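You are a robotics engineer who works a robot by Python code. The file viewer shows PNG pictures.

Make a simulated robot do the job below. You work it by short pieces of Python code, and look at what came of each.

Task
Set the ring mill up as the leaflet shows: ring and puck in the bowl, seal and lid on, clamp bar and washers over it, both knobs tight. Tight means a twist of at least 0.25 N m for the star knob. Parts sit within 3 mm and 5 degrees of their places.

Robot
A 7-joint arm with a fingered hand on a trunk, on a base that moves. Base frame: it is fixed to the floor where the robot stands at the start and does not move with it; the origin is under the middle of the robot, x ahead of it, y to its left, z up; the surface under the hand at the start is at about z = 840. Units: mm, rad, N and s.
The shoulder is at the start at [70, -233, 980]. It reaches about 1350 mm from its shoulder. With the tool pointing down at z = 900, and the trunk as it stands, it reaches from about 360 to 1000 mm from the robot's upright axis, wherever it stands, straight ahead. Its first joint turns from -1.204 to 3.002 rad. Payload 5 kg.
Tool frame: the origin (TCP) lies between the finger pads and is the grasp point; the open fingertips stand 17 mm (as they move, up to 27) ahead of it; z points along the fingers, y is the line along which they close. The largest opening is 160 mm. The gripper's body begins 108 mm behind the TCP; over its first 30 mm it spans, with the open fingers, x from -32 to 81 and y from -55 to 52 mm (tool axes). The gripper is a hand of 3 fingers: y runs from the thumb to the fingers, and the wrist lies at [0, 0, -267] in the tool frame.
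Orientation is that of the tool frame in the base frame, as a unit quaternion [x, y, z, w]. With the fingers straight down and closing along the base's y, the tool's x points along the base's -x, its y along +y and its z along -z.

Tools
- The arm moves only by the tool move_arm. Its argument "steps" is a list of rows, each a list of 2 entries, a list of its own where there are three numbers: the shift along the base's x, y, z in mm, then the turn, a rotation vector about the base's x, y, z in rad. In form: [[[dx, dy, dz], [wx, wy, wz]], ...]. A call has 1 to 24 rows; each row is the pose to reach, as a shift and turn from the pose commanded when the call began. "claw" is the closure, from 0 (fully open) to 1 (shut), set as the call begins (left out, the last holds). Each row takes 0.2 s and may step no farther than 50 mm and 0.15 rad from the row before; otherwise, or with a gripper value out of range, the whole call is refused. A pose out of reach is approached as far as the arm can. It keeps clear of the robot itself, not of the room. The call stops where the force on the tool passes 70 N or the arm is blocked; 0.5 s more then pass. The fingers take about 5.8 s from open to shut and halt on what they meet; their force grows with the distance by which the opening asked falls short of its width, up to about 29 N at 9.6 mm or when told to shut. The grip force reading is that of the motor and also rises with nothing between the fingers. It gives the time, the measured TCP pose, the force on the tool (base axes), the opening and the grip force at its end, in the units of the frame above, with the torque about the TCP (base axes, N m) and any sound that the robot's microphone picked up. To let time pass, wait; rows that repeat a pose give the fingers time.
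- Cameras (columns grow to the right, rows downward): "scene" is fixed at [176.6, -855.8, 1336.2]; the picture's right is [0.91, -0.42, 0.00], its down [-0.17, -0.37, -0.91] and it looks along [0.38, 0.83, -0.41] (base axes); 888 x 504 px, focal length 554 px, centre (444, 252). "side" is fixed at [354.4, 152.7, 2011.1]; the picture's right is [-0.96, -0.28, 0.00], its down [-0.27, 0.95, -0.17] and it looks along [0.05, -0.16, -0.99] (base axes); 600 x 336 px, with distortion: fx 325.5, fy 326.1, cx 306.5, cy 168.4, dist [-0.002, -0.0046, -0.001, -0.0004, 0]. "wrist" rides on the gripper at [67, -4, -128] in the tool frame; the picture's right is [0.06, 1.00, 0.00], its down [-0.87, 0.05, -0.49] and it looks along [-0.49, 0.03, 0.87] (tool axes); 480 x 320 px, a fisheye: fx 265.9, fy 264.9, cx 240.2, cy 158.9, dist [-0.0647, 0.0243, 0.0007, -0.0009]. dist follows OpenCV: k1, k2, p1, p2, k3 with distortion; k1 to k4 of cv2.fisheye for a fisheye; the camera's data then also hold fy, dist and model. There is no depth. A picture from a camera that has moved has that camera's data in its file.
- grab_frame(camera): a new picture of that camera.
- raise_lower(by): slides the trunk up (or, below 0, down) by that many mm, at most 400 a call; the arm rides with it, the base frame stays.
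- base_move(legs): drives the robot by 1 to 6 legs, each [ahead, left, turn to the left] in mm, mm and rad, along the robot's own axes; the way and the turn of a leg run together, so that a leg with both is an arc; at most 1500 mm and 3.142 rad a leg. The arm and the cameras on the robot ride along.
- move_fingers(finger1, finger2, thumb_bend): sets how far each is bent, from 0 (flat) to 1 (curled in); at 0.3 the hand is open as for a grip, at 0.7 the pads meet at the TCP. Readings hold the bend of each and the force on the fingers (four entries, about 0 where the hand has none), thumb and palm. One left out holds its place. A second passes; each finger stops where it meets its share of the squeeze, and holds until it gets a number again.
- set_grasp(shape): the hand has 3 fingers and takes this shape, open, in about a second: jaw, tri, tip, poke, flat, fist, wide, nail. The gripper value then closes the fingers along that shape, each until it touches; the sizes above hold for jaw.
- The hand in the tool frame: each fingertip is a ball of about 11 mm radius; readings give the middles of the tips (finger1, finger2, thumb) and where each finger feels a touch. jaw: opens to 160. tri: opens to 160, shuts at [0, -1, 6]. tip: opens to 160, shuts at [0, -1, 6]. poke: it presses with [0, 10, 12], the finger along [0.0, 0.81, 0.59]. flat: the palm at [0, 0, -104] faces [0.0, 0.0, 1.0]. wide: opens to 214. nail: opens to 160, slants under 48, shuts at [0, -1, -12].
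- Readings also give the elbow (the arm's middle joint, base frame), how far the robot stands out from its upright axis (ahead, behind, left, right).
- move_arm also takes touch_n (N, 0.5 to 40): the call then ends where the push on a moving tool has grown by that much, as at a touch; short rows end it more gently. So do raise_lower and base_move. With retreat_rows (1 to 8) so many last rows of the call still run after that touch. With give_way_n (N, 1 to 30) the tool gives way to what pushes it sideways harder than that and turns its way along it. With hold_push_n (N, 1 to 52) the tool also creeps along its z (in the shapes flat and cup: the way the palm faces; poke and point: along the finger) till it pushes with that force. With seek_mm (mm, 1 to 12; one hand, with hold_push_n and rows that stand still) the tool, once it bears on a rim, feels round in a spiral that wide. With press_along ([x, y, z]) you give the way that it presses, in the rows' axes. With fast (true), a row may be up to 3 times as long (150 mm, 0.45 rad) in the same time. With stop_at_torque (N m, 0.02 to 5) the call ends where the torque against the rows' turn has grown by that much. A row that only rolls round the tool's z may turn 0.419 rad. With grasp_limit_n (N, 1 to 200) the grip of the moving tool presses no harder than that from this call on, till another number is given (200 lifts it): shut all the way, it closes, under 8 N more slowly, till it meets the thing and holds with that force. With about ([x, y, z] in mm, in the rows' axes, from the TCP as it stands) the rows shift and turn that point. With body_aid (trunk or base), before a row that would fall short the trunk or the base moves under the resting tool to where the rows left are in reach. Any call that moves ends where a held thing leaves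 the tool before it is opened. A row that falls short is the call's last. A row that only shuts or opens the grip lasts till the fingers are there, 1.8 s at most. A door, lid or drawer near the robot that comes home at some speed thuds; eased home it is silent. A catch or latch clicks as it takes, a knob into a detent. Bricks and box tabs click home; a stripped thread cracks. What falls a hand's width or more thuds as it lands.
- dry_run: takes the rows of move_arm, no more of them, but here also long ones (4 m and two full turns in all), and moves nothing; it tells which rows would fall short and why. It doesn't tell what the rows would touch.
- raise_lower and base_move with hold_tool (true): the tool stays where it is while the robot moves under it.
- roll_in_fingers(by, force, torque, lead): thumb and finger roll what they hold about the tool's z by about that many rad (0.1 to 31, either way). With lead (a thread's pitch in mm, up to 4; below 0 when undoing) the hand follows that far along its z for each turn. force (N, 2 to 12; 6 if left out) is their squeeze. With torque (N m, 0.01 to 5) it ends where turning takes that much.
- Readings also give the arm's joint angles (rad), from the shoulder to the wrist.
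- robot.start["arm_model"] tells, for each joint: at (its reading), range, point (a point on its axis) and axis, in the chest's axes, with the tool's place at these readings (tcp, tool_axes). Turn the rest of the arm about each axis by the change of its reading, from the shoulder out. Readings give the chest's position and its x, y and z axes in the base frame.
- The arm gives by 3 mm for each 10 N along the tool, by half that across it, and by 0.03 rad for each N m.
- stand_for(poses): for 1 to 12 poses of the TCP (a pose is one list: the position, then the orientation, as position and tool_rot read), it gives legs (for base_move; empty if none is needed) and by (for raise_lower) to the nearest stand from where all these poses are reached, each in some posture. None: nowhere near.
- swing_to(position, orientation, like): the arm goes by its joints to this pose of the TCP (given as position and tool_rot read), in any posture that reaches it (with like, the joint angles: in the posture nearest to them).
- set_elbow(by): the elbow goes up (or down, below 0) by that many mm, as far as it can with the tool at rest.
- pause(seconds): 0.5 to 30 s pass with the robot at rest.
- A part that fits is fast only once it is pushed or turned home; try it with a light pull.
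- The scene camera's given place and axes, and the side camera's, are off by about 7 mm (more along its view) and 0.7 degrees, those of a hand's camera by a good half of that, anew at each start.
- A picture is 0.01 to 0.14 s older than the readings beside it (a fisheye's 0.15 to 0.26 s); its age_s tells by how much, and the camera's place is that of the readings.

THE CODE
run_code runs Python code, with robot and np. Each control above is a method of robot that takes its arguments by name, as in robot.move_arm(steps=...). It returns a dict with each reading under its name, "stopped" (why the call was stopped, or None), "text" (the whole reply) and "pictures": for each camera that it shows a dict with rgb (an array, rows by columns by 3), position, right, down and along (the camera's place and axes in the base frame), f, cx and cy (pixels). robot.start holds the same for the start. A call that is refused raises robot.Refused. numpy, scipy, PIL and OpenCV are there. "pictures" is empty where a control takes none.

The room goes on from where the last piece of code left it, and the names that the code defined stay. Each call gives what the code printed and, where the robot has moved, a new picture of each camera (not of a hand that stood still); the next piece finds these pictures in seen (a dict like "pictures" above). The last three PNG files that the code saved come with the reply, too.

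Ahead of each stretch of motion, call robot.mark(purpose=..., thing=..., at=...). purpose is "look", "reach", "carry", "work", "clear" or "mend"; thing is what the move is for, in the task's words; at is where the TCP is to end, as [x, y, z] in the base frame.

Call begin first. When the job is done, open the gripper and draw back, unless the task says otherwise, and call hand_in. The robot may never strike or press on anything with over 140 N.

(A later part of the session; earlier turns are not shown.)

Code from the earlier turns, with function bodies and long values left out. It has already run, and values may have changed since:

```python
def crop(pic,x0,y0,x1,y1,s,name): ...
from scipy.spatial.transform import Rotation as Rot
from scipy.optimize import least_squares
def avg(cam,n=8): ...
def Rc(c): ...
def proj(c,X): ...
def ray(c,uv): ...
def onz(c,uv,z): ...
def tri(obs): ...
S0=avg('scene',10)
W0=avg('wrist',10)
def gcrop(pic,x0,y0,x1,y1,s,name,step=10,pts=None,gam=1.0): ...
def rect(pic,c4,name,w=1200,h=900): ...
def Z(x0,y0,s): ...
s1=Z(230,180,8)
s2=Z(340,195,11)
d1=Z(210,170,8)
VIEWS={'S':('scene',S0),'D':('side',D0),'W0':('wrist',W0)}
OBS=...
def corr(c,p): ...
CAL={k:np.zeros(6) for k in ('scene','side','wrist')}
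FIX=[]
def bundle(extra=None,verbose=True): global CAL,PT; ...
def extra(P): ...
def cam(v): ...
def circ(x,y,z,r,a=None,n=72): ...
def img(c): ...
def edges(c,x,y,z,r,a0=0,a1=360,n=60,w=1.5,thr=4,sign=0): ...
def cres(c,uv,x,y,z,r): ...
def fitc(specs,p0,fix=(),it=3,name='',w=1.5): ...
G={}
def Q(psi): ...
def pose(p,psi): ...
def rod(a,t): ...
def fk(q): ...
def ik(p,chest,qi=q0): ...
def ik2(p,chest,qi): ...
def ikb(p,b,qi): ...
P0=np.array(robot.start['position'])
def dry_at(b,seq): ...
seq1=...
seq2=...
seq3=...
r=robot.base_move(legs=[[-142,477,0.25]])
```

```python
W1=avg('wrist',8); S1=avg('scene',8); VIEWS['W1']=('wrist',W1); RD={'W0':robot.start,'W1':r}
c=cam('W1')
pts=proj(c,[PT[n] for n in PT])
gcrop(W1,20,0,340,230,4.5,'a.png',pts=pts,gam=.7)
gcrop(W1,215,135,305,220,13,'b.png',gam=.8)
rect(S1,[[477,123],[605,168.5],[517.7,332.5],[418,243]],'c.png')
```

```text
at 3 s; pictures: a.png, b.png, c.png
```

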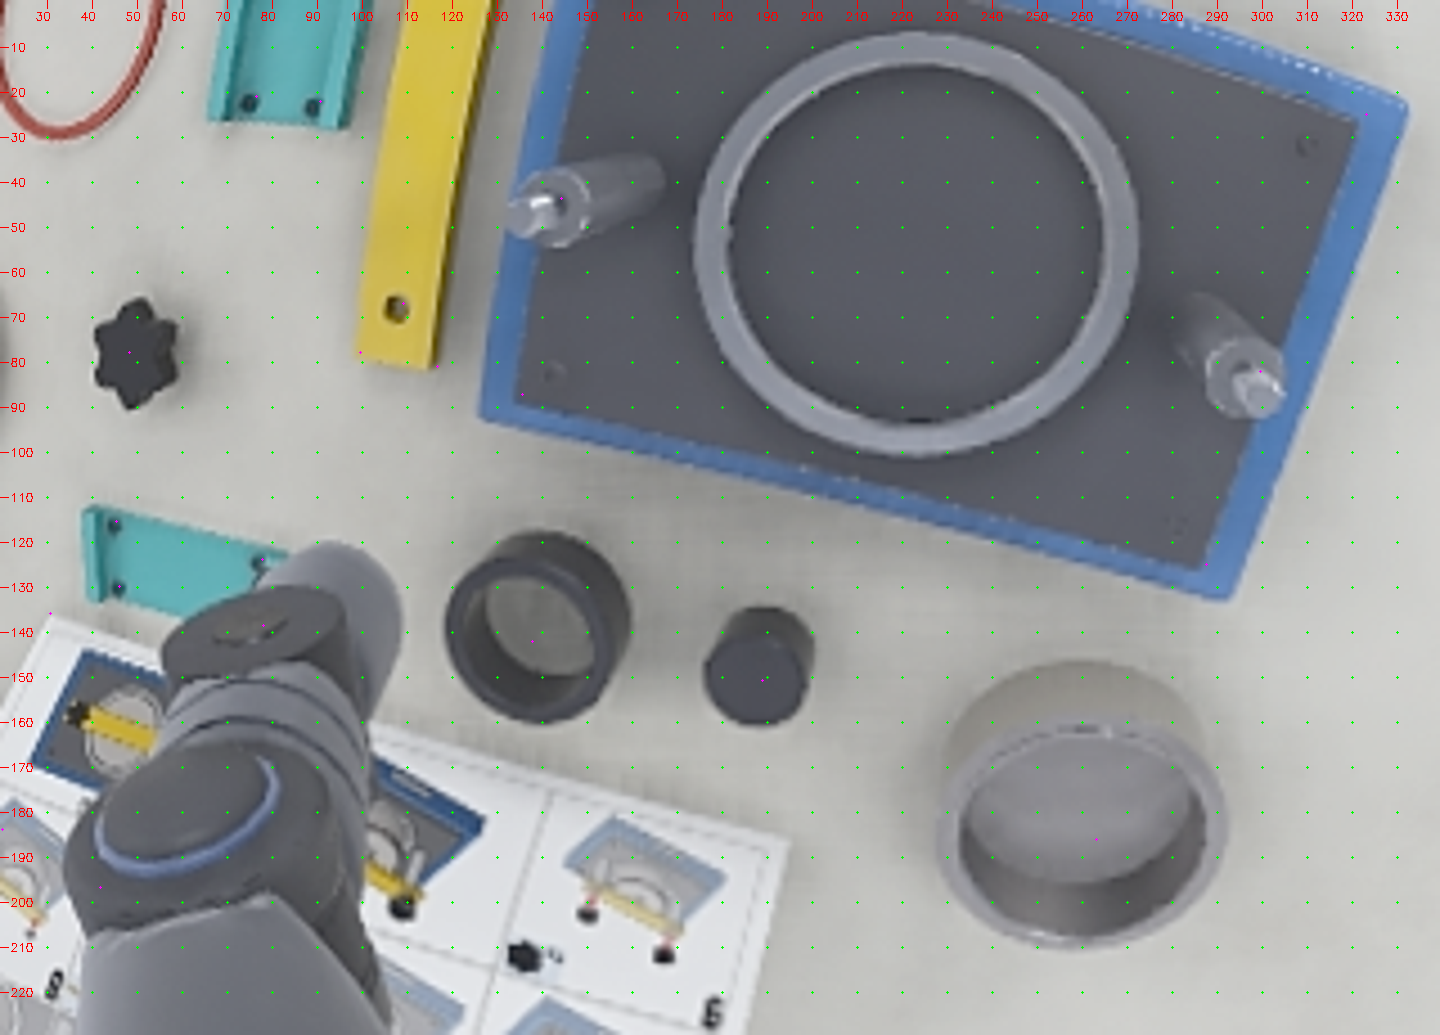

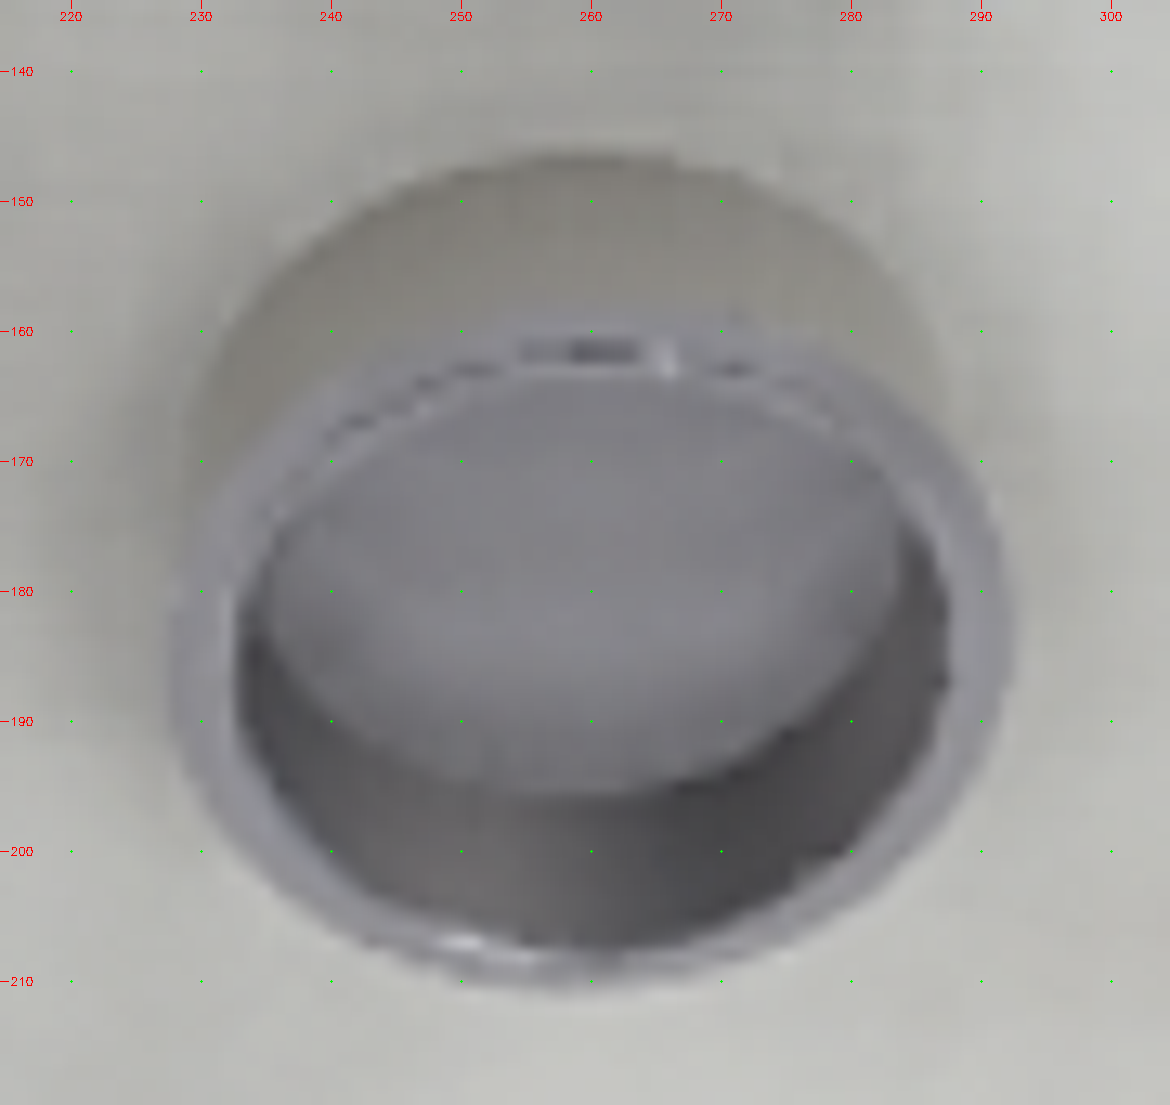

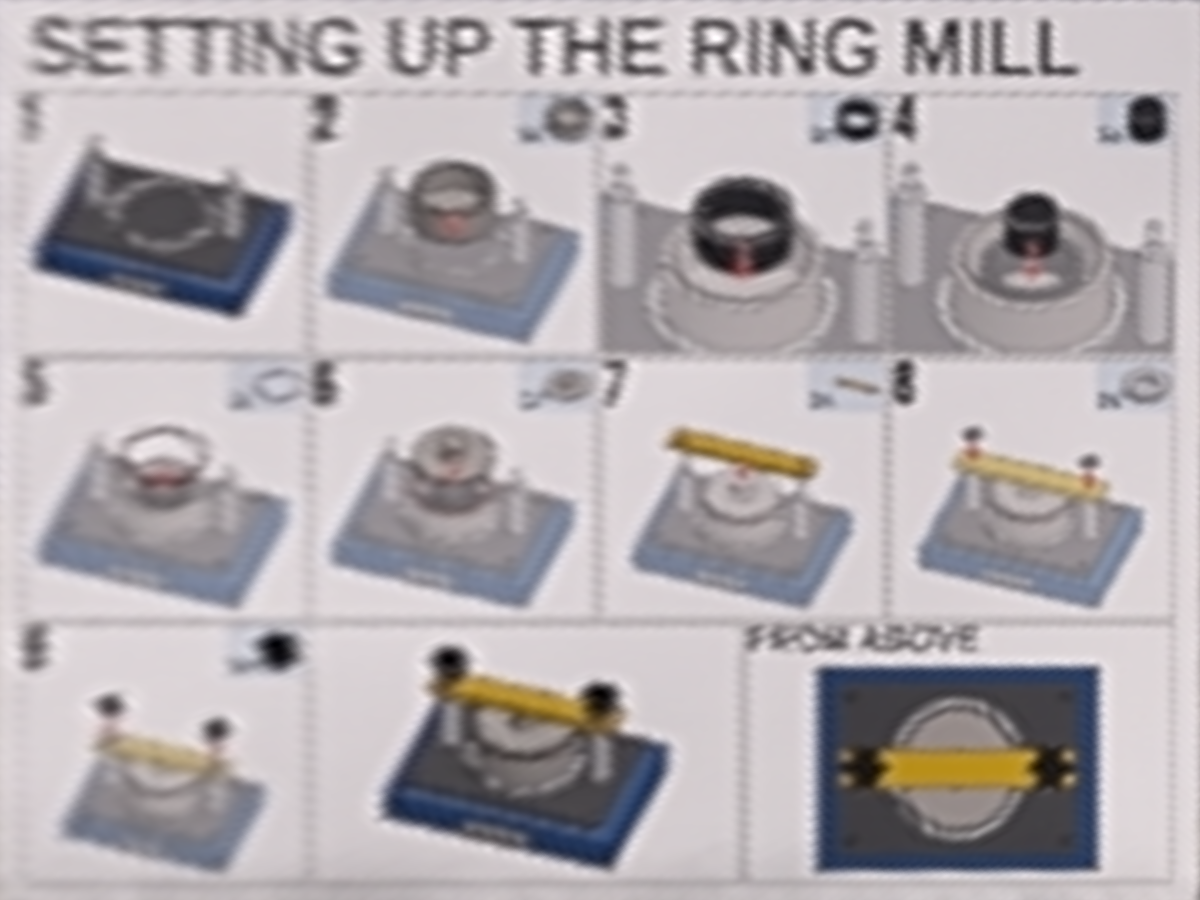

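```python
w=Z(20,0,4.5)
for n,uv in {'barA':(396,309),'barc1':(356,362),'barc2':(428,370),'t1a':(313,107),'t1c':(249,104),'t2c':(114,526),'t2d':(118,588),'t2a':(259,563),'pl1':(515,402),'pl3':(1359,123),'pl4':(1202,569),'postR':(553,207),'postL':(1247,376),'puck':(755,680),'ring':(527,640),'leafc':(50,615)}.items(): OBS[n]['W1']=w(*uv)
OBS.pop('bowl'); OBS.pop('knobN'); OBS.pop('knobF')
OBS['studR']={'S':s1(597,317),'W1':w(524,219)}; OBS['studL']={'S':s1(416,93),'W1':w(1262,393)}
OBS['leafc2']={'S':s2(859,532),'D':d1(189,439),'W1':w(790,844)}
OBS['bl3']={'S':s1(66,499),'D':d1(933,975),'W1':w(1412,100)}
OBS['bl4']={'S':s1(775,374),'D':d1(477,857),'W1':w(1231,603)}
def bundle(extra=None,verbose=True):
    global CAL,PT,DV
    names=list(OBS); wv=[v for v in VIEWS if VIEWS[v][0]=='wrist' and any(v in OBS[n] for n in names)]
    X0=[tri([(corr(VIEWS[v][1],CAL[VIEWS[v][0]]),np.array(uv)) for v,uv in OBS[n].items()])[0] for n in names]
    x0=np.r_[CAL['scene'],CAL['side'],CAL['wrist'],np.zeros(6*len(wv)),np.ravel(X0)]; N=18+6*len(wv)
    sig=np.r_[4,4,7,[.008]*3,4,4,7,[.008]*3,2.5,2.5,4,[.005]*3,np.ravel([([4,4,.5,.0015,.0015,.005] if v=='W0' else [.3,.3,.3,.0012,.0012,.0012]) for v in wv])]
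    def f(x,det=False):
        cal={'scene':x[:6],'side':x[6:12],'wrist':x[12:18]}; dv={v:x[18+6*i:24+6*i] for i,v in enumerate(wv)}
        cs={v:shift(corr(c,cal[k]),dv.get(v)) for v,(k,c) in VIEWS.items()}
        P={n:x[N+3*i:N+3+3*i] for i,n in enumerate(names)}
        r=[x[:N]/sig]; D={}
        for v in cs:
            ns=[n for n in names if v in OBS[n]]
            if not ns: continue
            e=proj(cs[v],[P[n] for n in ns])-np.array([OBS[n][v] for n in ns]); r.append(e.ravel()/0.3)
            for n,ee in zip(ns,e): D.setdefault(n,{})[v]=np.round(ee,1).tolist()
        for v,uv,X,s in FIX: r.append((proj(cs[v],X)[0]-uv)/s)
        if extra: r.append(np.array(extra(P)))
        if det: return cal,P,D,dv
        return np.concatenate(r)
    s=least_squares(f,x0,loss='soft_l1',f_scale=2,x_scale=np.r_[sig,np.ones(len(x0)-N)])
    CAL,PT,D,DV=f(s.x,True)
    for k in CAL: print(k,CAL[k][:3],np.degrees(CAL[k][3:]))
    for k in DV: print(k,DV[k][:3],np.degrees(DV[k][3:]))
    if verbose:
        for n in names: print(n,PT[n],D[n])
def shift(c,d):
    if d is None: return c
    q=dict(c); q['position']=c['position']+d[:3]; q['right'],q['down'],q['along']=Rot.from_rotvec(d[3:]).apply(Rc(c)); return q
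def cam(v):
    k,c=VIEWS[v]; return shift(corr(c,CAL[k]),DV.get(v))
bundle(extra)
G['seatO']=fitc([('S',0,360,-1),('D',0,360,-1),('W1',0,360,-1)],G['seatO'],name='seatO',w=3)
G['seatI']=fitc([('W1',0,360,1)],[*G['seatO'][:3],60],fix=(2,),name='seatI')
G['bowlO']=fitc([('S',-30,20,1),('S',120,170,1),('D',-40,130,1),('W1',-80,100,1)],G['bowlO'],name='bowlO',w=3)
G['bowlI']=fitc([('S',-50,200,1),('D',0,130,1),('W1',-70,100,1)],G['bowlI'],name='bowlI',w=3)
G['bowlB']=fitc([('S',190,280,1),('W1',130,270,1)],[*G['bowlO'][:2],840,G['bowlO'][3]],fix=(0,1,3),name='bowlB',w=3)
G['bowlF']=fitc([('W1',-50,80,-1)],[*G['bowlO'][:2],848,G['bowlI'][3]],fix=(0,1,3),name='bowlF',w=3)
```

```text
scene [ 0.25 -8.73 -1.39] [ 0.2   0.16 -0.68]
side [-0.22 -2.47  2.49] [0.15 0.02 0.02]
wrist [ 0.57 -1.25  3.38] [0.32 0.45 0.08]
W0 [ 1.5  -1.77 -0.15] [-0.03  0.01  0.04]
W1 [-0.02  0.01  0.03] [ 0.   -0.03 -0.01]
barA [410.51  17.35 851.7 ] {'S': [0.2, 0.0], 'D': [0.0, -0.1], 'W0': [0.0, -0.1], 'W1': [0.2, -0.1]}
barB [220.92   7.83 851.73] {'S': [0.0, 0.1], 'D': [0.0, 0.1]}
barc1 [434.64   1.48 851.62] {'S': [0.2, -0.3], 'D': [-0.5, 0.1], 'W0': [0.0, 0.0], 'W1': [-0.1, -0.7]}
barc2 [432.36  36.53 851.86] {'S': [-0.1, 0.1], 'D': [-0.1, -0.2], 'W0': [-0.3, -0.0], 'W1': [0.2, 0.1]}
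barc3 [199.46 -12.22 851.68] {'S': [-0.2, -0.0], 'D': [-0.3, -0.2]}
barc4 [197.8   24.11 851.55] {'S': [-0.1, -0.3], 'D': [0.0, -0.3]}
t1a [336.9  -43.9  844.42] {'S': [0.0, 0.1], 'D': [0.1, -0.1], 'W0': [0.1, -0.0], 'W1': [0.1, 0.0]}
t1b [233.4  -47.65 844.34] {'S': [-0.0, -0.0], 'D': [-0.0, -0.1]}
t1c [338.52 -77.58 844.61] {'D': [-0.0, 0.1], 'W0': [-0.1, 0.1], 'W1': [0.1, -0.1]}
t2a [542.49 -45.42 844.35] {'S': [0.0, -0.1], 'D': [0.1, -0.0], 'W1': [0.0, 0.0]}
t2b [576.66 -44.2  844.3 ] {'S': [0.1, -0.1], 'D': [0.2, 0.0]}
t2c [ 546.19 -139.57  844.41] {'S': [0.4, -0.1], 'D': [0.2, 0.1], 'W0': [0.2, -0.2], 'W1': [0.0, -0.1]}
t2d [ 580.74 -138.49  844.34] {'D': [0.3, 0.1], 'W0': [-0.0, -0.0], 'W1': [-0.1, 0.3]}
lidtop [ 478.07 -287.2   872.19] {'S': [0.0, -0.0], 'D': [-0.0, 0.1], 'W0': [-0.1, -0.0]}
washFar [ 787.8  -272.18  844.13] {'S': [-0.1, 0.2], 'D': [0.2, 0.1], 'W0': [0.0, 0.3]}
washNear [ 277.41 -336.23  844.11] {'S': [-0.0, -0.0], 'D': [-0.1, -0.1]}
tabc [ 865.24 -348.34  839.46] {'S': [-0.0, -0.0], 'D': [-0.1, -0.0], 'W0': [-0.1, -0.0]}
leafc [ 610.28 -192.63  845.46] {'S': [-0.2, 0.2], 'D': [-0.0, -0.0], 'W0': [-0.0, 0.1], 'W1': [-0.1, 0.2]}
leaffoot [ 802.28 -187.19  841.24] {'S': [0.3, -0.2], 'W0': [0.1, -0.5]}
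pl1 [422.79  88.68 888.07] {'S': [0.0, -0.3], 'D': [-0.0, -0.4], 'W0': [-0.0, 0.3], 'W1': [0.1, -0.4]}
pl2 [256.18  83.14 888.15] {'S': [0.0, 0.2], 'D': [-0.0, 0.1]}
pl3 [246.57 328.44 888.02] {'S': [0.4, -0.2], 'D': [-0.1, 0.3], 'W1': [-0.0, -0.4]}
pl4 [412.82 335.57 888.14] {'S': [0.1, 0.1], 'D': [0.0, 0.7], 'W1': [-0.2, -0.0]}
postR [338.72 114.75 965.66] {'S': [-0.1, 0.1], 'D': [-0.0, 0.2], 'W1': [-0.1, 0.1]}
postL [330.83 303.5  965.61] {'S': [0.0, -0.1], 'D': [0.0, -0.1], 'W1': [0.0, 0.0]}
puck [515.56 196.63 869.55] {'S': [-0.2, 0.4], 'D': [0.2, -0.3], 'W0': [0.2, 0.1], 'W1': [0.0, 0.4]}
ring [527.21 102.59 869.87] {'S': [-0.2, 0.2], 'D': [0.2, -0.1], 'W0': [-0.0, -0.1], 'W1': [-0.0, 0.7]}
studR [339.17 115.44 987.58] {'S': [0.1, -0.0], 'W1': [0.0, -0.1]}
studL [330.27 302.44 988.08] {'S': [-0.2, 0.1], 'W1': [-0.0, 0.1]}
leafc2 [603.5  226.94 846.86] {'S': [-0.1, -0.0], 'D': [-0.3, 0.0], 'W1': [-0.1, -0.1]}
bl3 [229.94 347.07 874.21] {'S': [0.1, 0.0], 'D': [0.2, -0.0], 'W1': [0.0, 0.1]}
bl4 [427.13 355.76 872.87] {'S': [-0.2, 0.1], 'D': [-0.1, 0.1], 'W1': [-0.1, 0.1]}
seatO [334.96 208.73 896.34  69.81] n [57, 60, 60] med 0.17
seatI [335.11 208.62 896.34  59.04] n [60] med 0.1
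bowlO [532.34 339.41 885.7   52.94] n [60, 51, 50, 49] med 0.26
bowlI [536.26 337.21 887.12  48.37] n [60, 60, 58] med 0.11
bowlB [532.34 339.41 838.29  52.94] n [48, 41] med 0.2
bowlF [532.34 339.41 853.28  48.37] n [39] med 0.5
at 3 s; pictures: none, as the robot has not moved
```

```python
G['bowlO']=fitc([('S',-30,20,1),('S',120,170,1),('D',-40,130,1),('W1',-80,100,1)],[536.3,337.2,884,58.3],name='bowlO',w=1.2)
G['bowlB']=fitc([('S',190,280,1),('W1',130,270,1)],[*G['bowlO'][:2],840,G['bowlO'][3]],fix=(0,1,3),name='bowlB',w=2)
G['bowlF']=fitc([('W1',-50,80,-1)],[*G['bowlO'][:2],848,G['bowlI'][3]],fix=(0,1,3),name='bowlF',w=2)
G['ringO']=fitc([('S',-30,100,1),('D',-100,70,1),('W1',-100,50,1),('W0',0,50,1)],[527.3,102.8,870,37],name='ringO')
G['ringI']=fitc([('S',0,360,1),('D',100,250,-1),('W1',100,220,-1)],[527.3,102.8,870,29],name='ringI')
G['ringB']=fitc([('S',170,330,1),('W1',90,230,1),('W0',180,330,1)],[527.3,102.8,840,37],name='ringB')
G['puck']=fitc([('S',-20,60,1),('D',-70,100,1),('W1',-90,70,1)],[515.8,197,870,20],name='puck')
G['puckB']=fitc([('S',170,260,1),('W1',100,250,1)],[*G['puck'][:2],840,G['puck'][3]],fix=(3,),name='puckB')
def over(v,keys,box,s,name,gam=.8,n=60):
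    c=cam(v) if isinstance(v,str) else v
    gcrop(c,*box,s,name,pts=np.vstack([proj(c,circ(*(G[k] if isinstance(k,str) else k),n=n)) for k in keys]),gam=gam,step=0)
over('W1',['bowlO','bowlI','bowlB','bowlF','ringO','ringI','puck','seatO','seatI'],(110,0,310,220),6,'a.png')
gcrop(S0,410,0,580,255,5,'b.png',gam=.6,step=0)
```

```text
bowlO [536.46 337.36 883.56  58.6 ] n [50, 49, 51, 60] med 0.19
bowlB [536.46 337.36 840.87  58.6 ] n [45, 60] med 0.2
bowlF [536.46 337.36 849.39  48.37] n [59] med 0.2
ringO [527.49 102.45 869.46  37.47] n [60, 60, 60, 60] med 0.1
ringI [527.38 102.79 870.66  28.97] n [49, 60, 60] med 0.1
ringB [527.74 102.17 841.09  37.2 ] n [60, 60, 60] med 0.1
puck [514.56 196.61 870.35  21.  ] n [60, 60, 60] med 0.1
puckB [517.22 196.39 841.59  21.  ] n [59, 60] med 0.1
at 3 s; pictures: a.png, b.png
```

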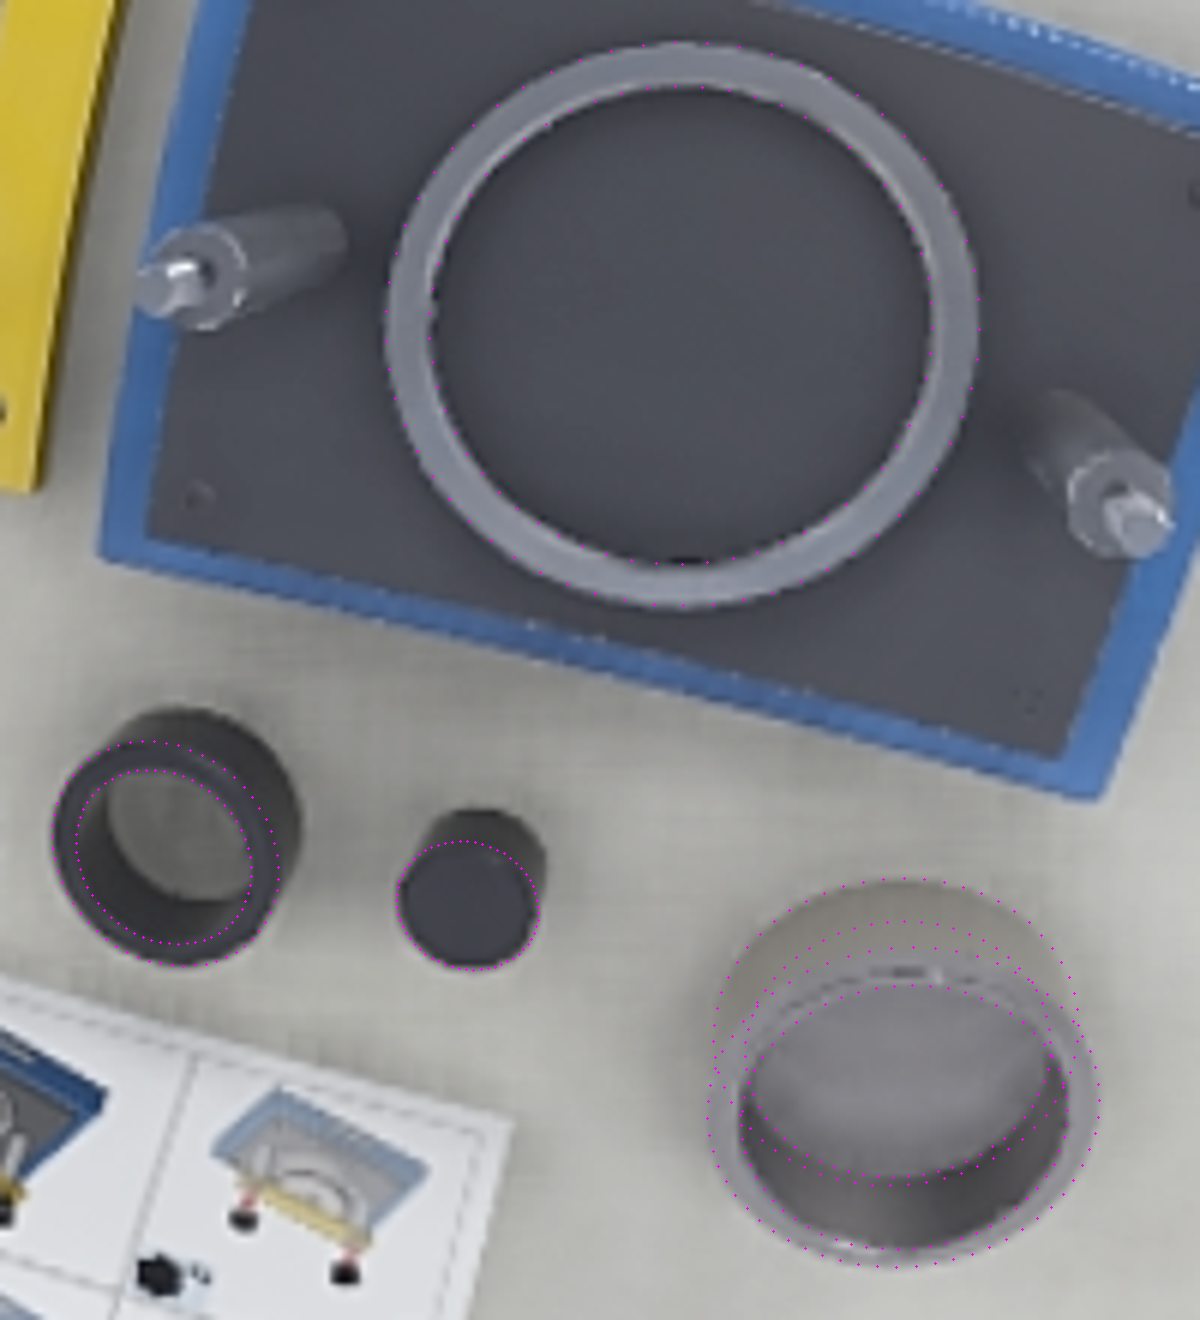

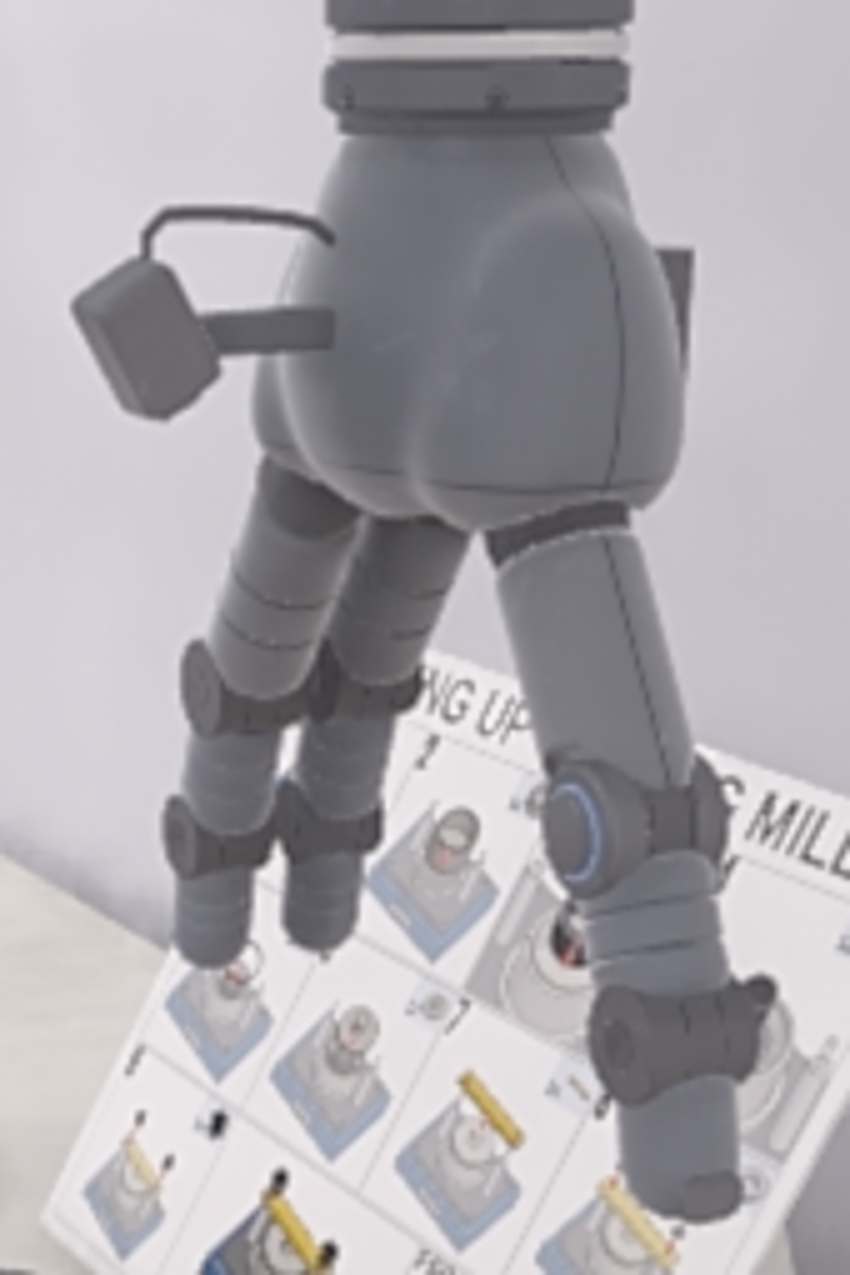

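```python
from scipy.spatial.transform import Slerp
from scipy.ndimage import gaussian_filter1d
ST=r
def psi_of(R):
    y=R.apply([0,1,0]); return np.degrees(np.arctan2(-y[0],y[1]))
def show(r,full=False):
    global ST
    ST=r; R=Rot.from_quat(r['tool_rot'])
    print('t',r['t'],'stop:',r['stopped'],'| p',r['position'],'psi %.2f'%psi_of(R),'z',np.round(R.apply([0,0,1])[:2],4).tolist(),'F',r['contact_force'],'M',r['moment'],'w',r['width'],'g',r['grasp_force'])
    print('   tips',r['fingertips'],'ff',r['finger forces'],'bend',r['bend'],'q',r['joint angles'])
    ex={k:v for k,v in r.items() if k not in robot.start}
    if ex: print('   ',ex)
    if full: print(r['text'])
    return r
def cur(): return np.array(ST['position']),Rot.from_quat(ST['tool_rot'])
def path(wps,psi=None,R1=None,v=42,rnd=18,n=None,turn=(0,1),p0=None):
    p,R=cur()
    if p0 is not None: p=np.array(p0,float)
    W=np.vstack([p,np.array(wps,float).reshape(-1,3)]); d=np.r_[0,np.cumsum(np.linalg.norm(np.diff(W,axis=0),axis=1))]; L=max(d[-1],1e-6)
    s=np.linspace(0,L,600); C=np.c_[[np.interp(s,d,W[:,k]) for k in range(3)]].T
    if len(W)>2:
        pad=np.vstack([2*C[0]-C[:0:-1],C,2*C[-1]-C[-2::-1]]); C=gaussian_filter1d(pad,min(rnd/L*600,120),axis=0)[599:1199]
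    d=np.r_[0,np.cumsum(np.linalg.norm(np.diff(C,axis=0),axis=1))]+np.arange(600)*1e-9; L=d[-1]
    if R1 is None: R1=Q(psi) if psi is not None else R
    rv=(R1*R.inv()).as_rotvec()
    for N in ([n] if n else range(1,25)):
        k=np.arange(N)+.5; sp=np.minimum(1,np.minimum(k/2.0,(N-k)/2.5)); u=np.cumsum(sp)/sp.sum()
        ur=np.clip((u-turn[0])/(turn[1]-turn[0]),0,1)
        if np.diff(np.r_[0,u]).max()*L<=v and np.diff(np.r_[0,ur]).max()*np.linalg.norm(rv)<=.14: break
    P=np.c_[[np.interp(u*L,d,C[:,k]) for k in range(3)]].T; P[-1]=W[-1]
    return [[(P[i]-p).tolist(),(rv*ur[i]).tolist()] for i in range(N)]
def go(wps,psi=None,R1=None,v=42,rnd=18,n=None,turn=(0,1),**kw):
    return show(robot.move_arm(steps=path(wps,psi,R1,v,rnd,n,turn),**kw))
STILL=[[0,0,0],[0,0,0]]
r=go([[520,330,1010],[536.4,337.3,945]],psi=65,claw=1-142/160)
```

```text
t 6.2 stop: None | p [534.5, 339.5, 943.5] psi 65.25 z [0.0, 0.0] F [0.7, -0.8, 0.4] M [0.02, 0.0, -0.03] w 141.0 g 0.0
   tips [[15.0, 81.4, 6.4], [-15.8, 80.7, 5.9], [0.5, -83.4, 5.3]] ff [0.1, 0.0, 0.0, 0.1, 0.0, 0.1] bend [0.35, 0.35, 0.35] q [-0.51, 2.499, 0.73, 1.927, -1.227, 0.702, 0.169]
    {"joints allow a turn about the tool's z of": [2.793, -3.142]}
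at 6 s; pictures: scene, wrist, side
```

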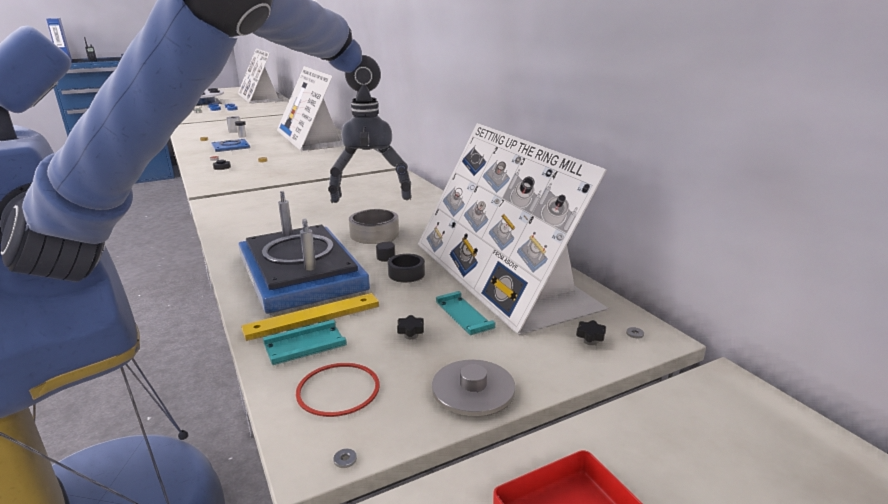

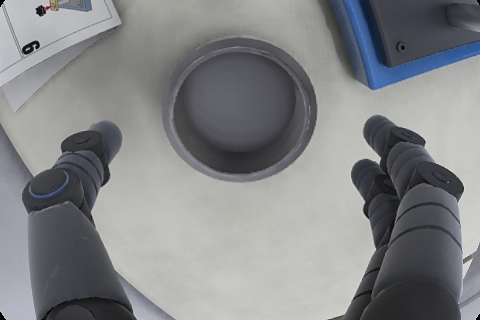

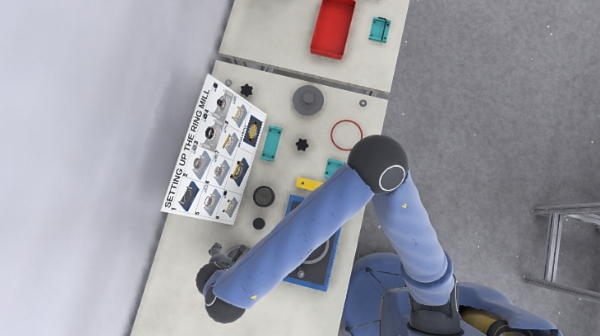

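```python
def snap(name,n=6):
    VIEWS[name]=('wrist',avg('wrist',n)); RD[name]=ST; return cam(name)
c=snap('W2')
g=robot.grab_frame(camera='wrist'); print(g['text'])
for v in ('W0','W1','W2'):
    Rt=Rot.from_quat(RD[v]['tool_rot']); cc=VIEWS[v][1]
    print(Rt.inv().apply(cc['position']-np.array(RD[v]['position'])), np.round(Rt.inv().apply(Rc(cc)),4).tolist())
over('W2',['bowlO','bowlI','bowlB','bowlF'],(150,20,330,200),7,'a.png')
gcrop(c,320,0,480,110,8,'b.png',pts=proj(c,[PT[n] for n in PT]))
gcrop(c,0,0,160,120,8,'c.png',pts=proj(c,[PT[n] for n in PT]));
```

```text
taken
[  68.06   -3.06 -129.16] [[0.0616, 0.9981, -0.0029], [-0.8689, 0.0523, -0.4921], [-0.4911, 0.0328, 0.8705]]
[  66.92   -5.63 -126.5 ] [[0.0634, 0.9979, 0.0013], [-0.869, 0.0559, -0.4917], [-0.4908, 0.03, 0.8707]]
[  67.04   -3.16 -129.1 ] [[0.0601, 0.9982, -0.0019], [-0.8696, 0.0514, -0.4911], [-0.4901, 0.031, 0.8711]]
at 6 s; pictures: a.png, b.png, c.png
```

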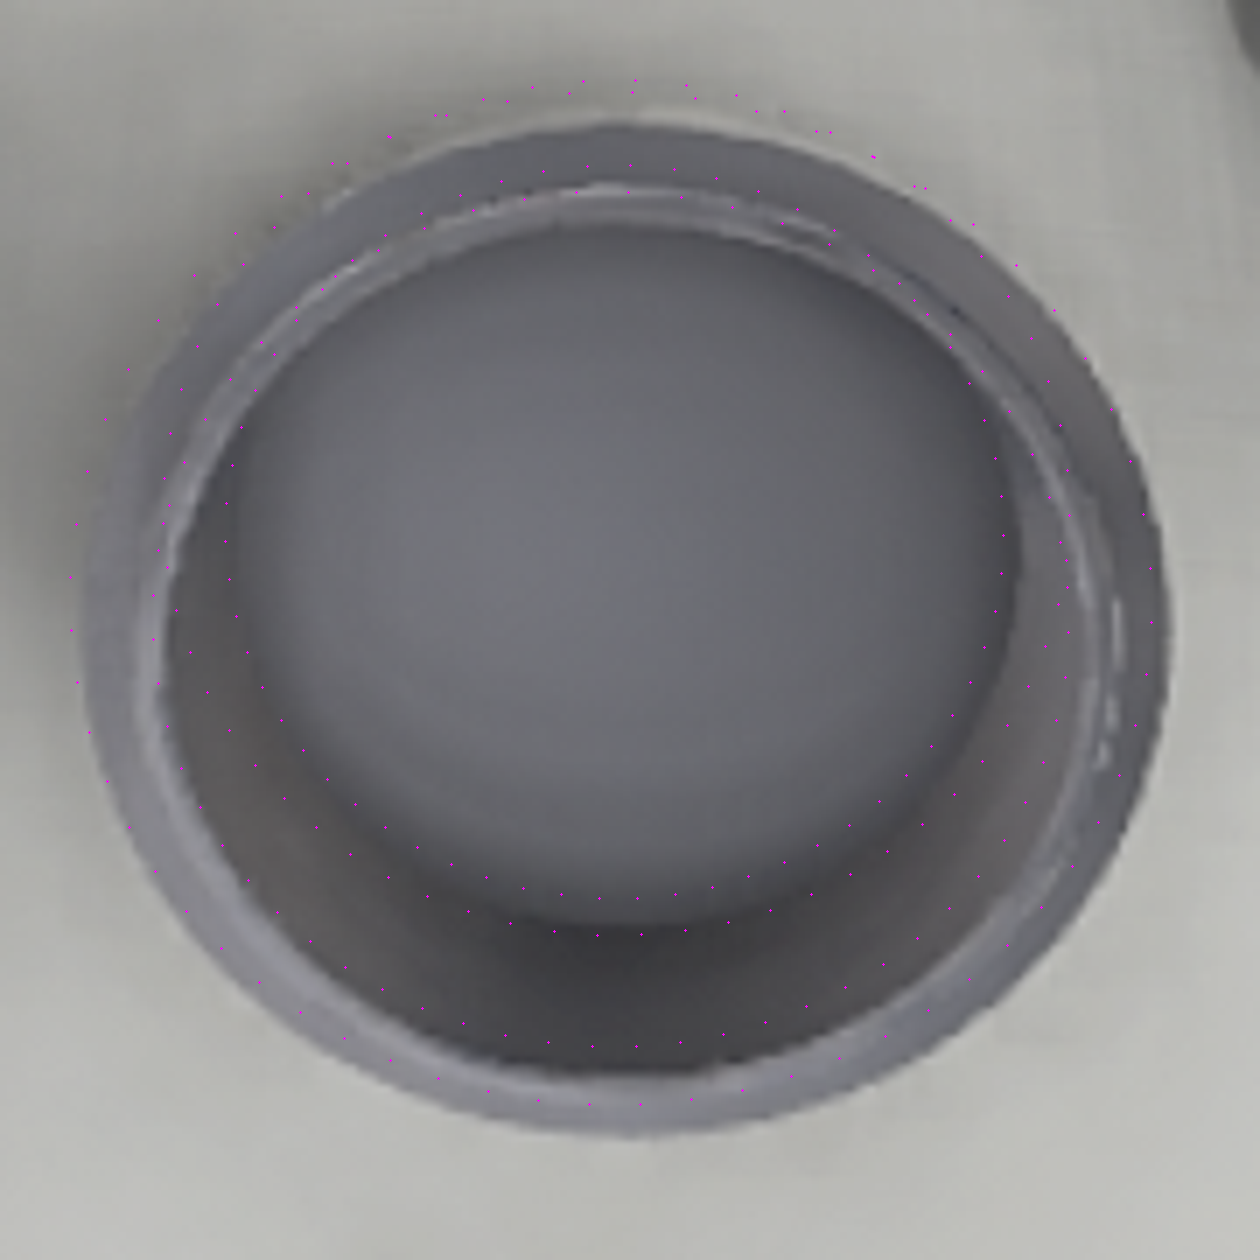

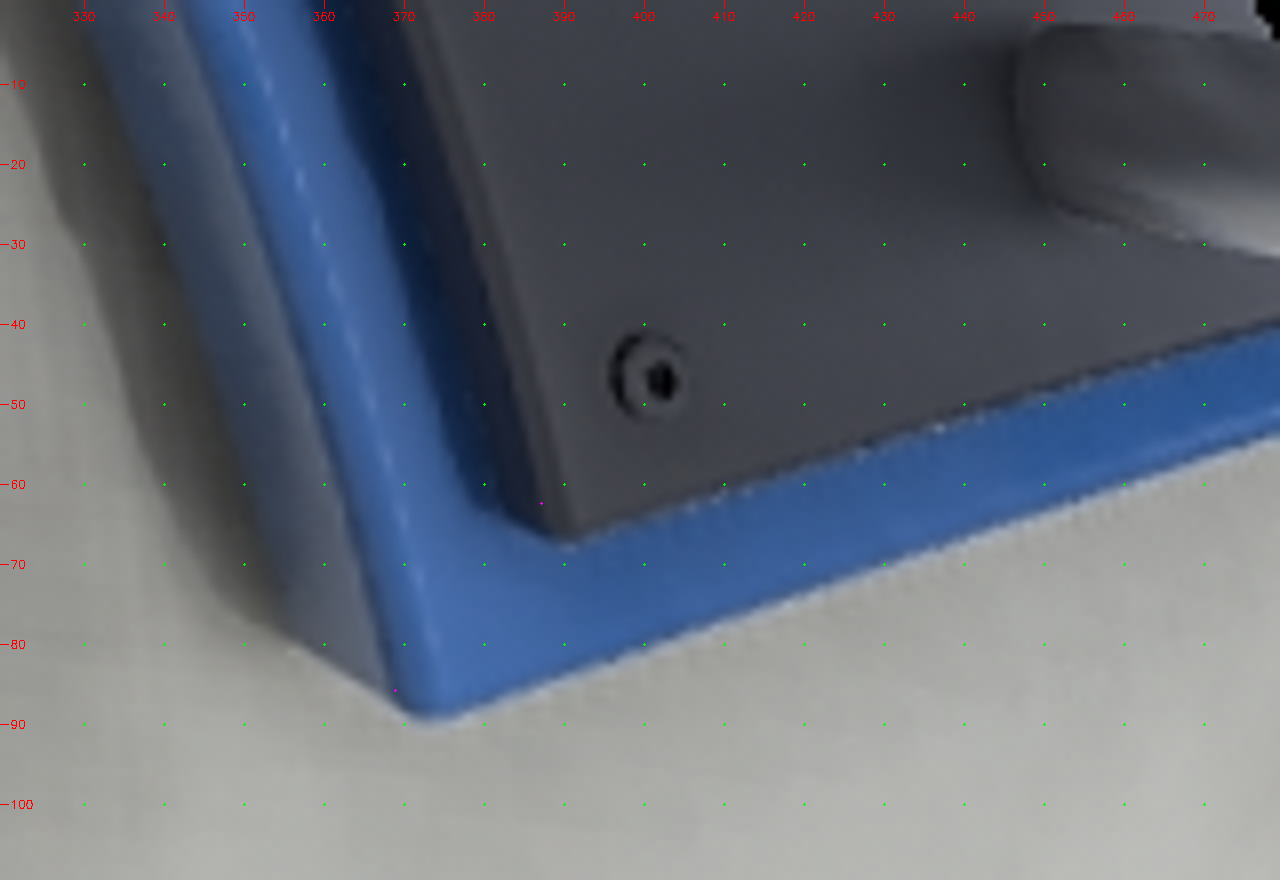

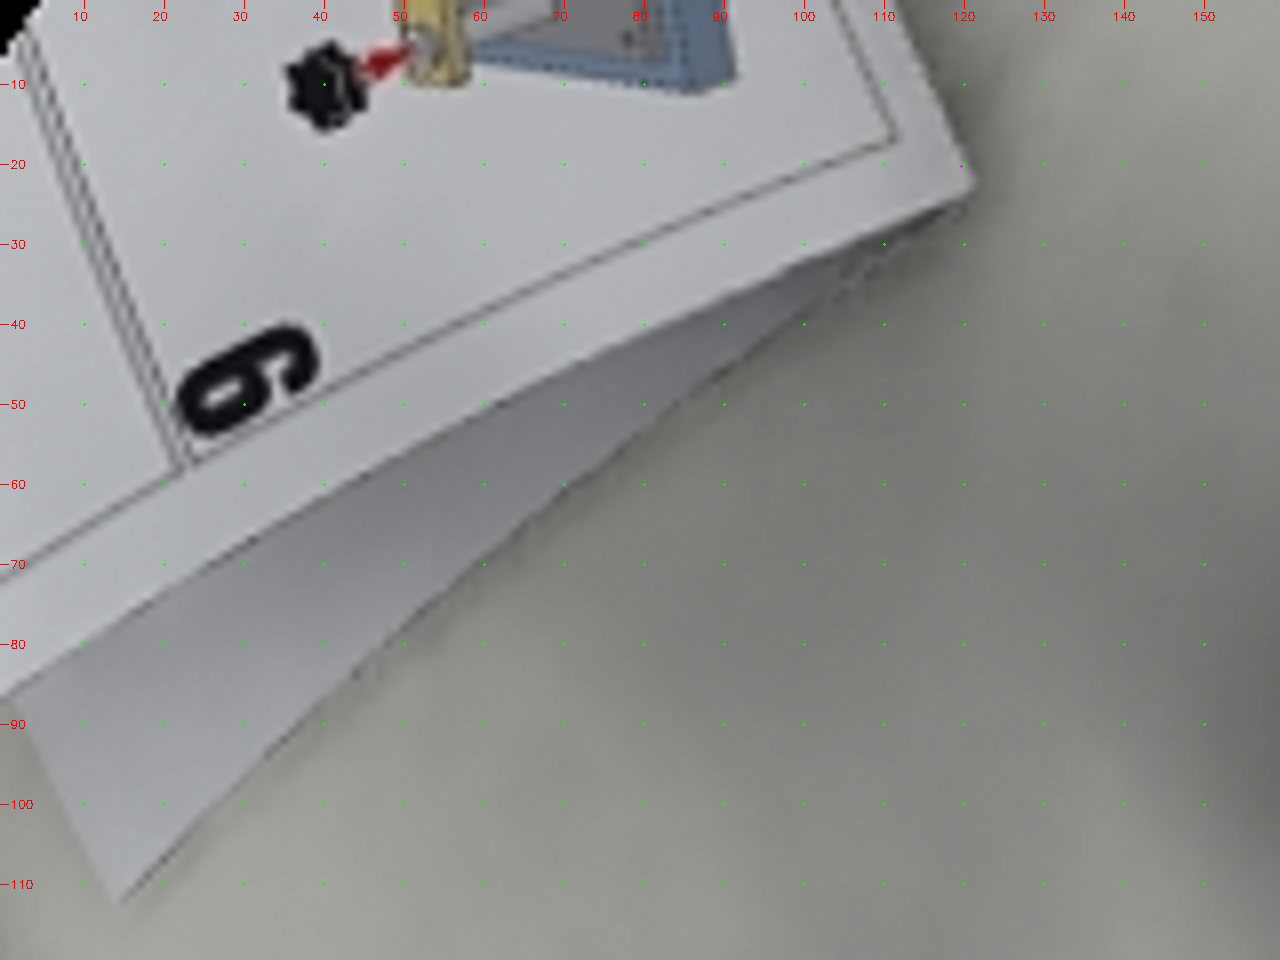

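```python
for v in ('W0','W1','W2'): print(VIEWS[v][1]['position'],RD[v]['position'])
print(seen['wrist']['position'], robot.start['pictures']['wrist']['position'])
OBS['pl4']['W2']=Z(320,0,8)(566,545); OBS['bl4']['W2']=Z(320,0,8)(428,724); OBS['leafc2']['W2']=Z(0,0,8)(975,186)
import inspect
WSIG=[1,1,1,.0015,.0015,.0015]
def bundle(extra=None,verbose=True):
    global CAL,PT,DV
    names=list(OBS); wv=[v for v in VIEWS if VIEWS[v][0]=='wrist' and any(v in OBS[n] for n in names)]
    X0=[tri([(corr(VIEWS[v][1],CAL[VIEWS[v][0]]),np.array(uv)) for v,uv in OBS[n].items()])[0] for n in names]
    cn=list(CIR)
    x0=np.r_[CAL['scene'],CAL['side'],CAL['wrist'],np.zeros(6*len(wv)),np.ravel(X0),np.ravel([G[k] for k in cn])]; N=18+6*len(wv); M=N+3*len(names)
    sig=np.r_[4,4,7,[.008]*3,4,4,7,[.008]*3,2.5,2.5,4,[.005]*3,np.ravel([([3,3,1,.0015,.0015,.003] if v=='W0' else WSIG) for v in wv])]
    def f(x,det=False):
        cal={'scene':x[:6],'side':x[6:12],'wrist':x[12:18]}; dv={v:x[18+6*i:24+6*i] for i,v in enumerate(wv)}
        cs={v:shift(corr(c,cal[k]),dv.get(v)) for v,(k,c) in VIEWS.items() if k!='wrist' or v in wv}
        P={n:x[N+3*i:N+3+3*i] for i,n in enumerate(names)}; C={k:x[M+4*i:M+4*i+4] for i,k in enumerate(cn)}
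        r=[x[:N]/sig]; D={}
        for v in cs:
            ns=[n for n in names if v in OBS[n]]
            if not ns: continue
            e=proj(cs[v],[P[n] for n in ns])-np.array([OBS[n][v] for n in ns]); r.append(e.ravel()/0.35)
            for n,ee in zip(ns,e): D.setdefault(n,{})[v]=np.round(ee,1).tolist()
        for k in cn:
            for v,uv in CIR[k].items():
                e=cres(cs[v],uv,*C[k]); r.append(e/(0.25*np.sqrt(len(uv)/4))); D.setdefault(k,{})[v]=round(float(np.median(abs(e))),2)
        if TOOLF: r.append(TOOLF(corr(CT0,cal['wrist'])))
        if extra: r.append(np.array(extra(P)))
        if det: return cal,P,D,dv,C
        return np.concatenate(r)
    s=least_squares(f,x0,loss='soft_l1',f_scale=2,x_scale=np.r_[sig,np.ones(len(x0)-N)],max_nfev=25)
    CAL,PT,D,DV,C=f(s.x,True); G.update(C)
    sd=np.sqrt(np.diag(np.linalg.pinv(s.jac.T@s.jac)))
    for k in CAL: print(k,CAL[k][:3],np.degrees(CAL[k][3:]))
    print('sd wrist',sd[12:15],np.degrees(sd[15:18]))
    for k in DV: print(k,DV[k][:3],np.degrees(DV[k][3:]))
    for k in cn: print(k,G[k],D[k])
    if verbose:
        for n in names: print(n,PT[n],D[n])
# nominal wrist camera in tool frame
Rm=np.mean([Rot.from_quat(RD[v]['tool_rot']).inv().apply(Rc(VIEWS[v][1])) for v in RD],0)
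CT0=dict(W0); CT0['position']=np.array([67.2,-4,-128.2]); CT0['right'],CT0['down'],CT0['along']=Rm
TOOLF=None
a=fitc([('W2',0,360,1)],G['bowlO']+[0,4,0,0],name='O',w=5,fix=(2,))
b=fitc([('W2',0,360,1)],[*a[:2],887,48.3],name='I',w=2,fix=(2,))
def E(v,p,a0,a1,sg,w=1.5,n=30): return edges(cam(v),*p,a0=a0,a1=a1,sign=sg,w=w,n=n)
CIR={'bowlI':{'W2':E('W2',b,0,360,1),'S':E('S',G['bowlI'],-50,200,1),'D':E('D',G['bowlI'],0,130,1),'W1':E('W1',G['bowlI'],-70,100,1)},
 'seatO':{v:E(v,G['seatO'],0,360,-1) for v in('S','D','W1')}}
bundle(extra,False)
print({k:PT[k] for k in('postR','postL','barA','ring','puck')})
def ctool(pic):
    q=corr(CT0,CAL['wrist']); q['rgb']=pic['rgb']; q['fl']=img(pic); return q
def ball(c,X,r,n=40):
    d=np.array(X,float)-c['position']; L=np.linalg.norm(d); d/=L; u=np.cross(d,[0,1,0]); u/=np.linalg.norm(u); w=np.cross(d,u); a=np.linspace(0,2*np.pi,n,endpoint=False); t=np.arcsin(r/L)
    return proj(c,c['position']+100*(np.cos(t)*d+np.sin(t)*(np.cos(a)[:,None]*u+np.sin(a)[:,None]*w)))
ct=ctool(W0)
gcrop(ct,40,100,460,220,3.6,'a.png',pts=np.vstack([ball(ct,X,11) for X in ([15,90.6,6],[-15,90.6,6],[0,-91.6,5])]),step=0);
```

```text
[ 408.9 -348.5 1273.8] [476.7, -345.7, 1144.5]
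[ 284.3  220.  1272.2] [347.4, 242.4, 1145.6]
[ 509.3  277.3 1072.6] [534.5, 339.5, 943.5]
[ 509.3  277.3 1072.6] [ 408.9 -348.5 1273.8]
O [536.35 341.71 883.56  59.34] n [55] med 0.1
I [536.21 341.3  887.    48.92] n [57] med 0.1
scene [-1.24 -9.75  1.3 ] [ 0.19  0.24 -0.67]
side [ 0.26 -1.59  3.13] [ 0.21 -0.02  0.1 ]
wrist [ 1.49 -3.03  2.49] [0.34 0.34 0.15]
sd wrist [1.54 1.78 2.19] [0.13 0.13 0.15]
W0 [ 1.86 -0.47 -0.32] [-0.02  0.    0.  ]
W1 [-0.21  0.4   1.1 ] [ 0.03 -0.04 -0.03]
W2 [-0.01 -0.44 -1.12] [-0.03 -0.02  0.03]
bowlI [533.95 338.61 888.25  48.27] {'W2': 0.12, 'S': 0.15, 'D': 0.12, 'W1': 0.19}
seatO [332.72 210.02 897.39  69.78] {'S': 0.19, 'D': 0.11, 'W1': 0.15}
{'postR': array([336.63, 116.06, 966.64]), 'postL': array([328.47, 304.72, 966.6 ]), 'barA': array([408.45,  19.13, 852.89]), 'ring': array([524.81, 104.39, 871.02]), 'puck': array([513.11, 198.32, 870.74])}
at 6 s; pictures: a.png
```

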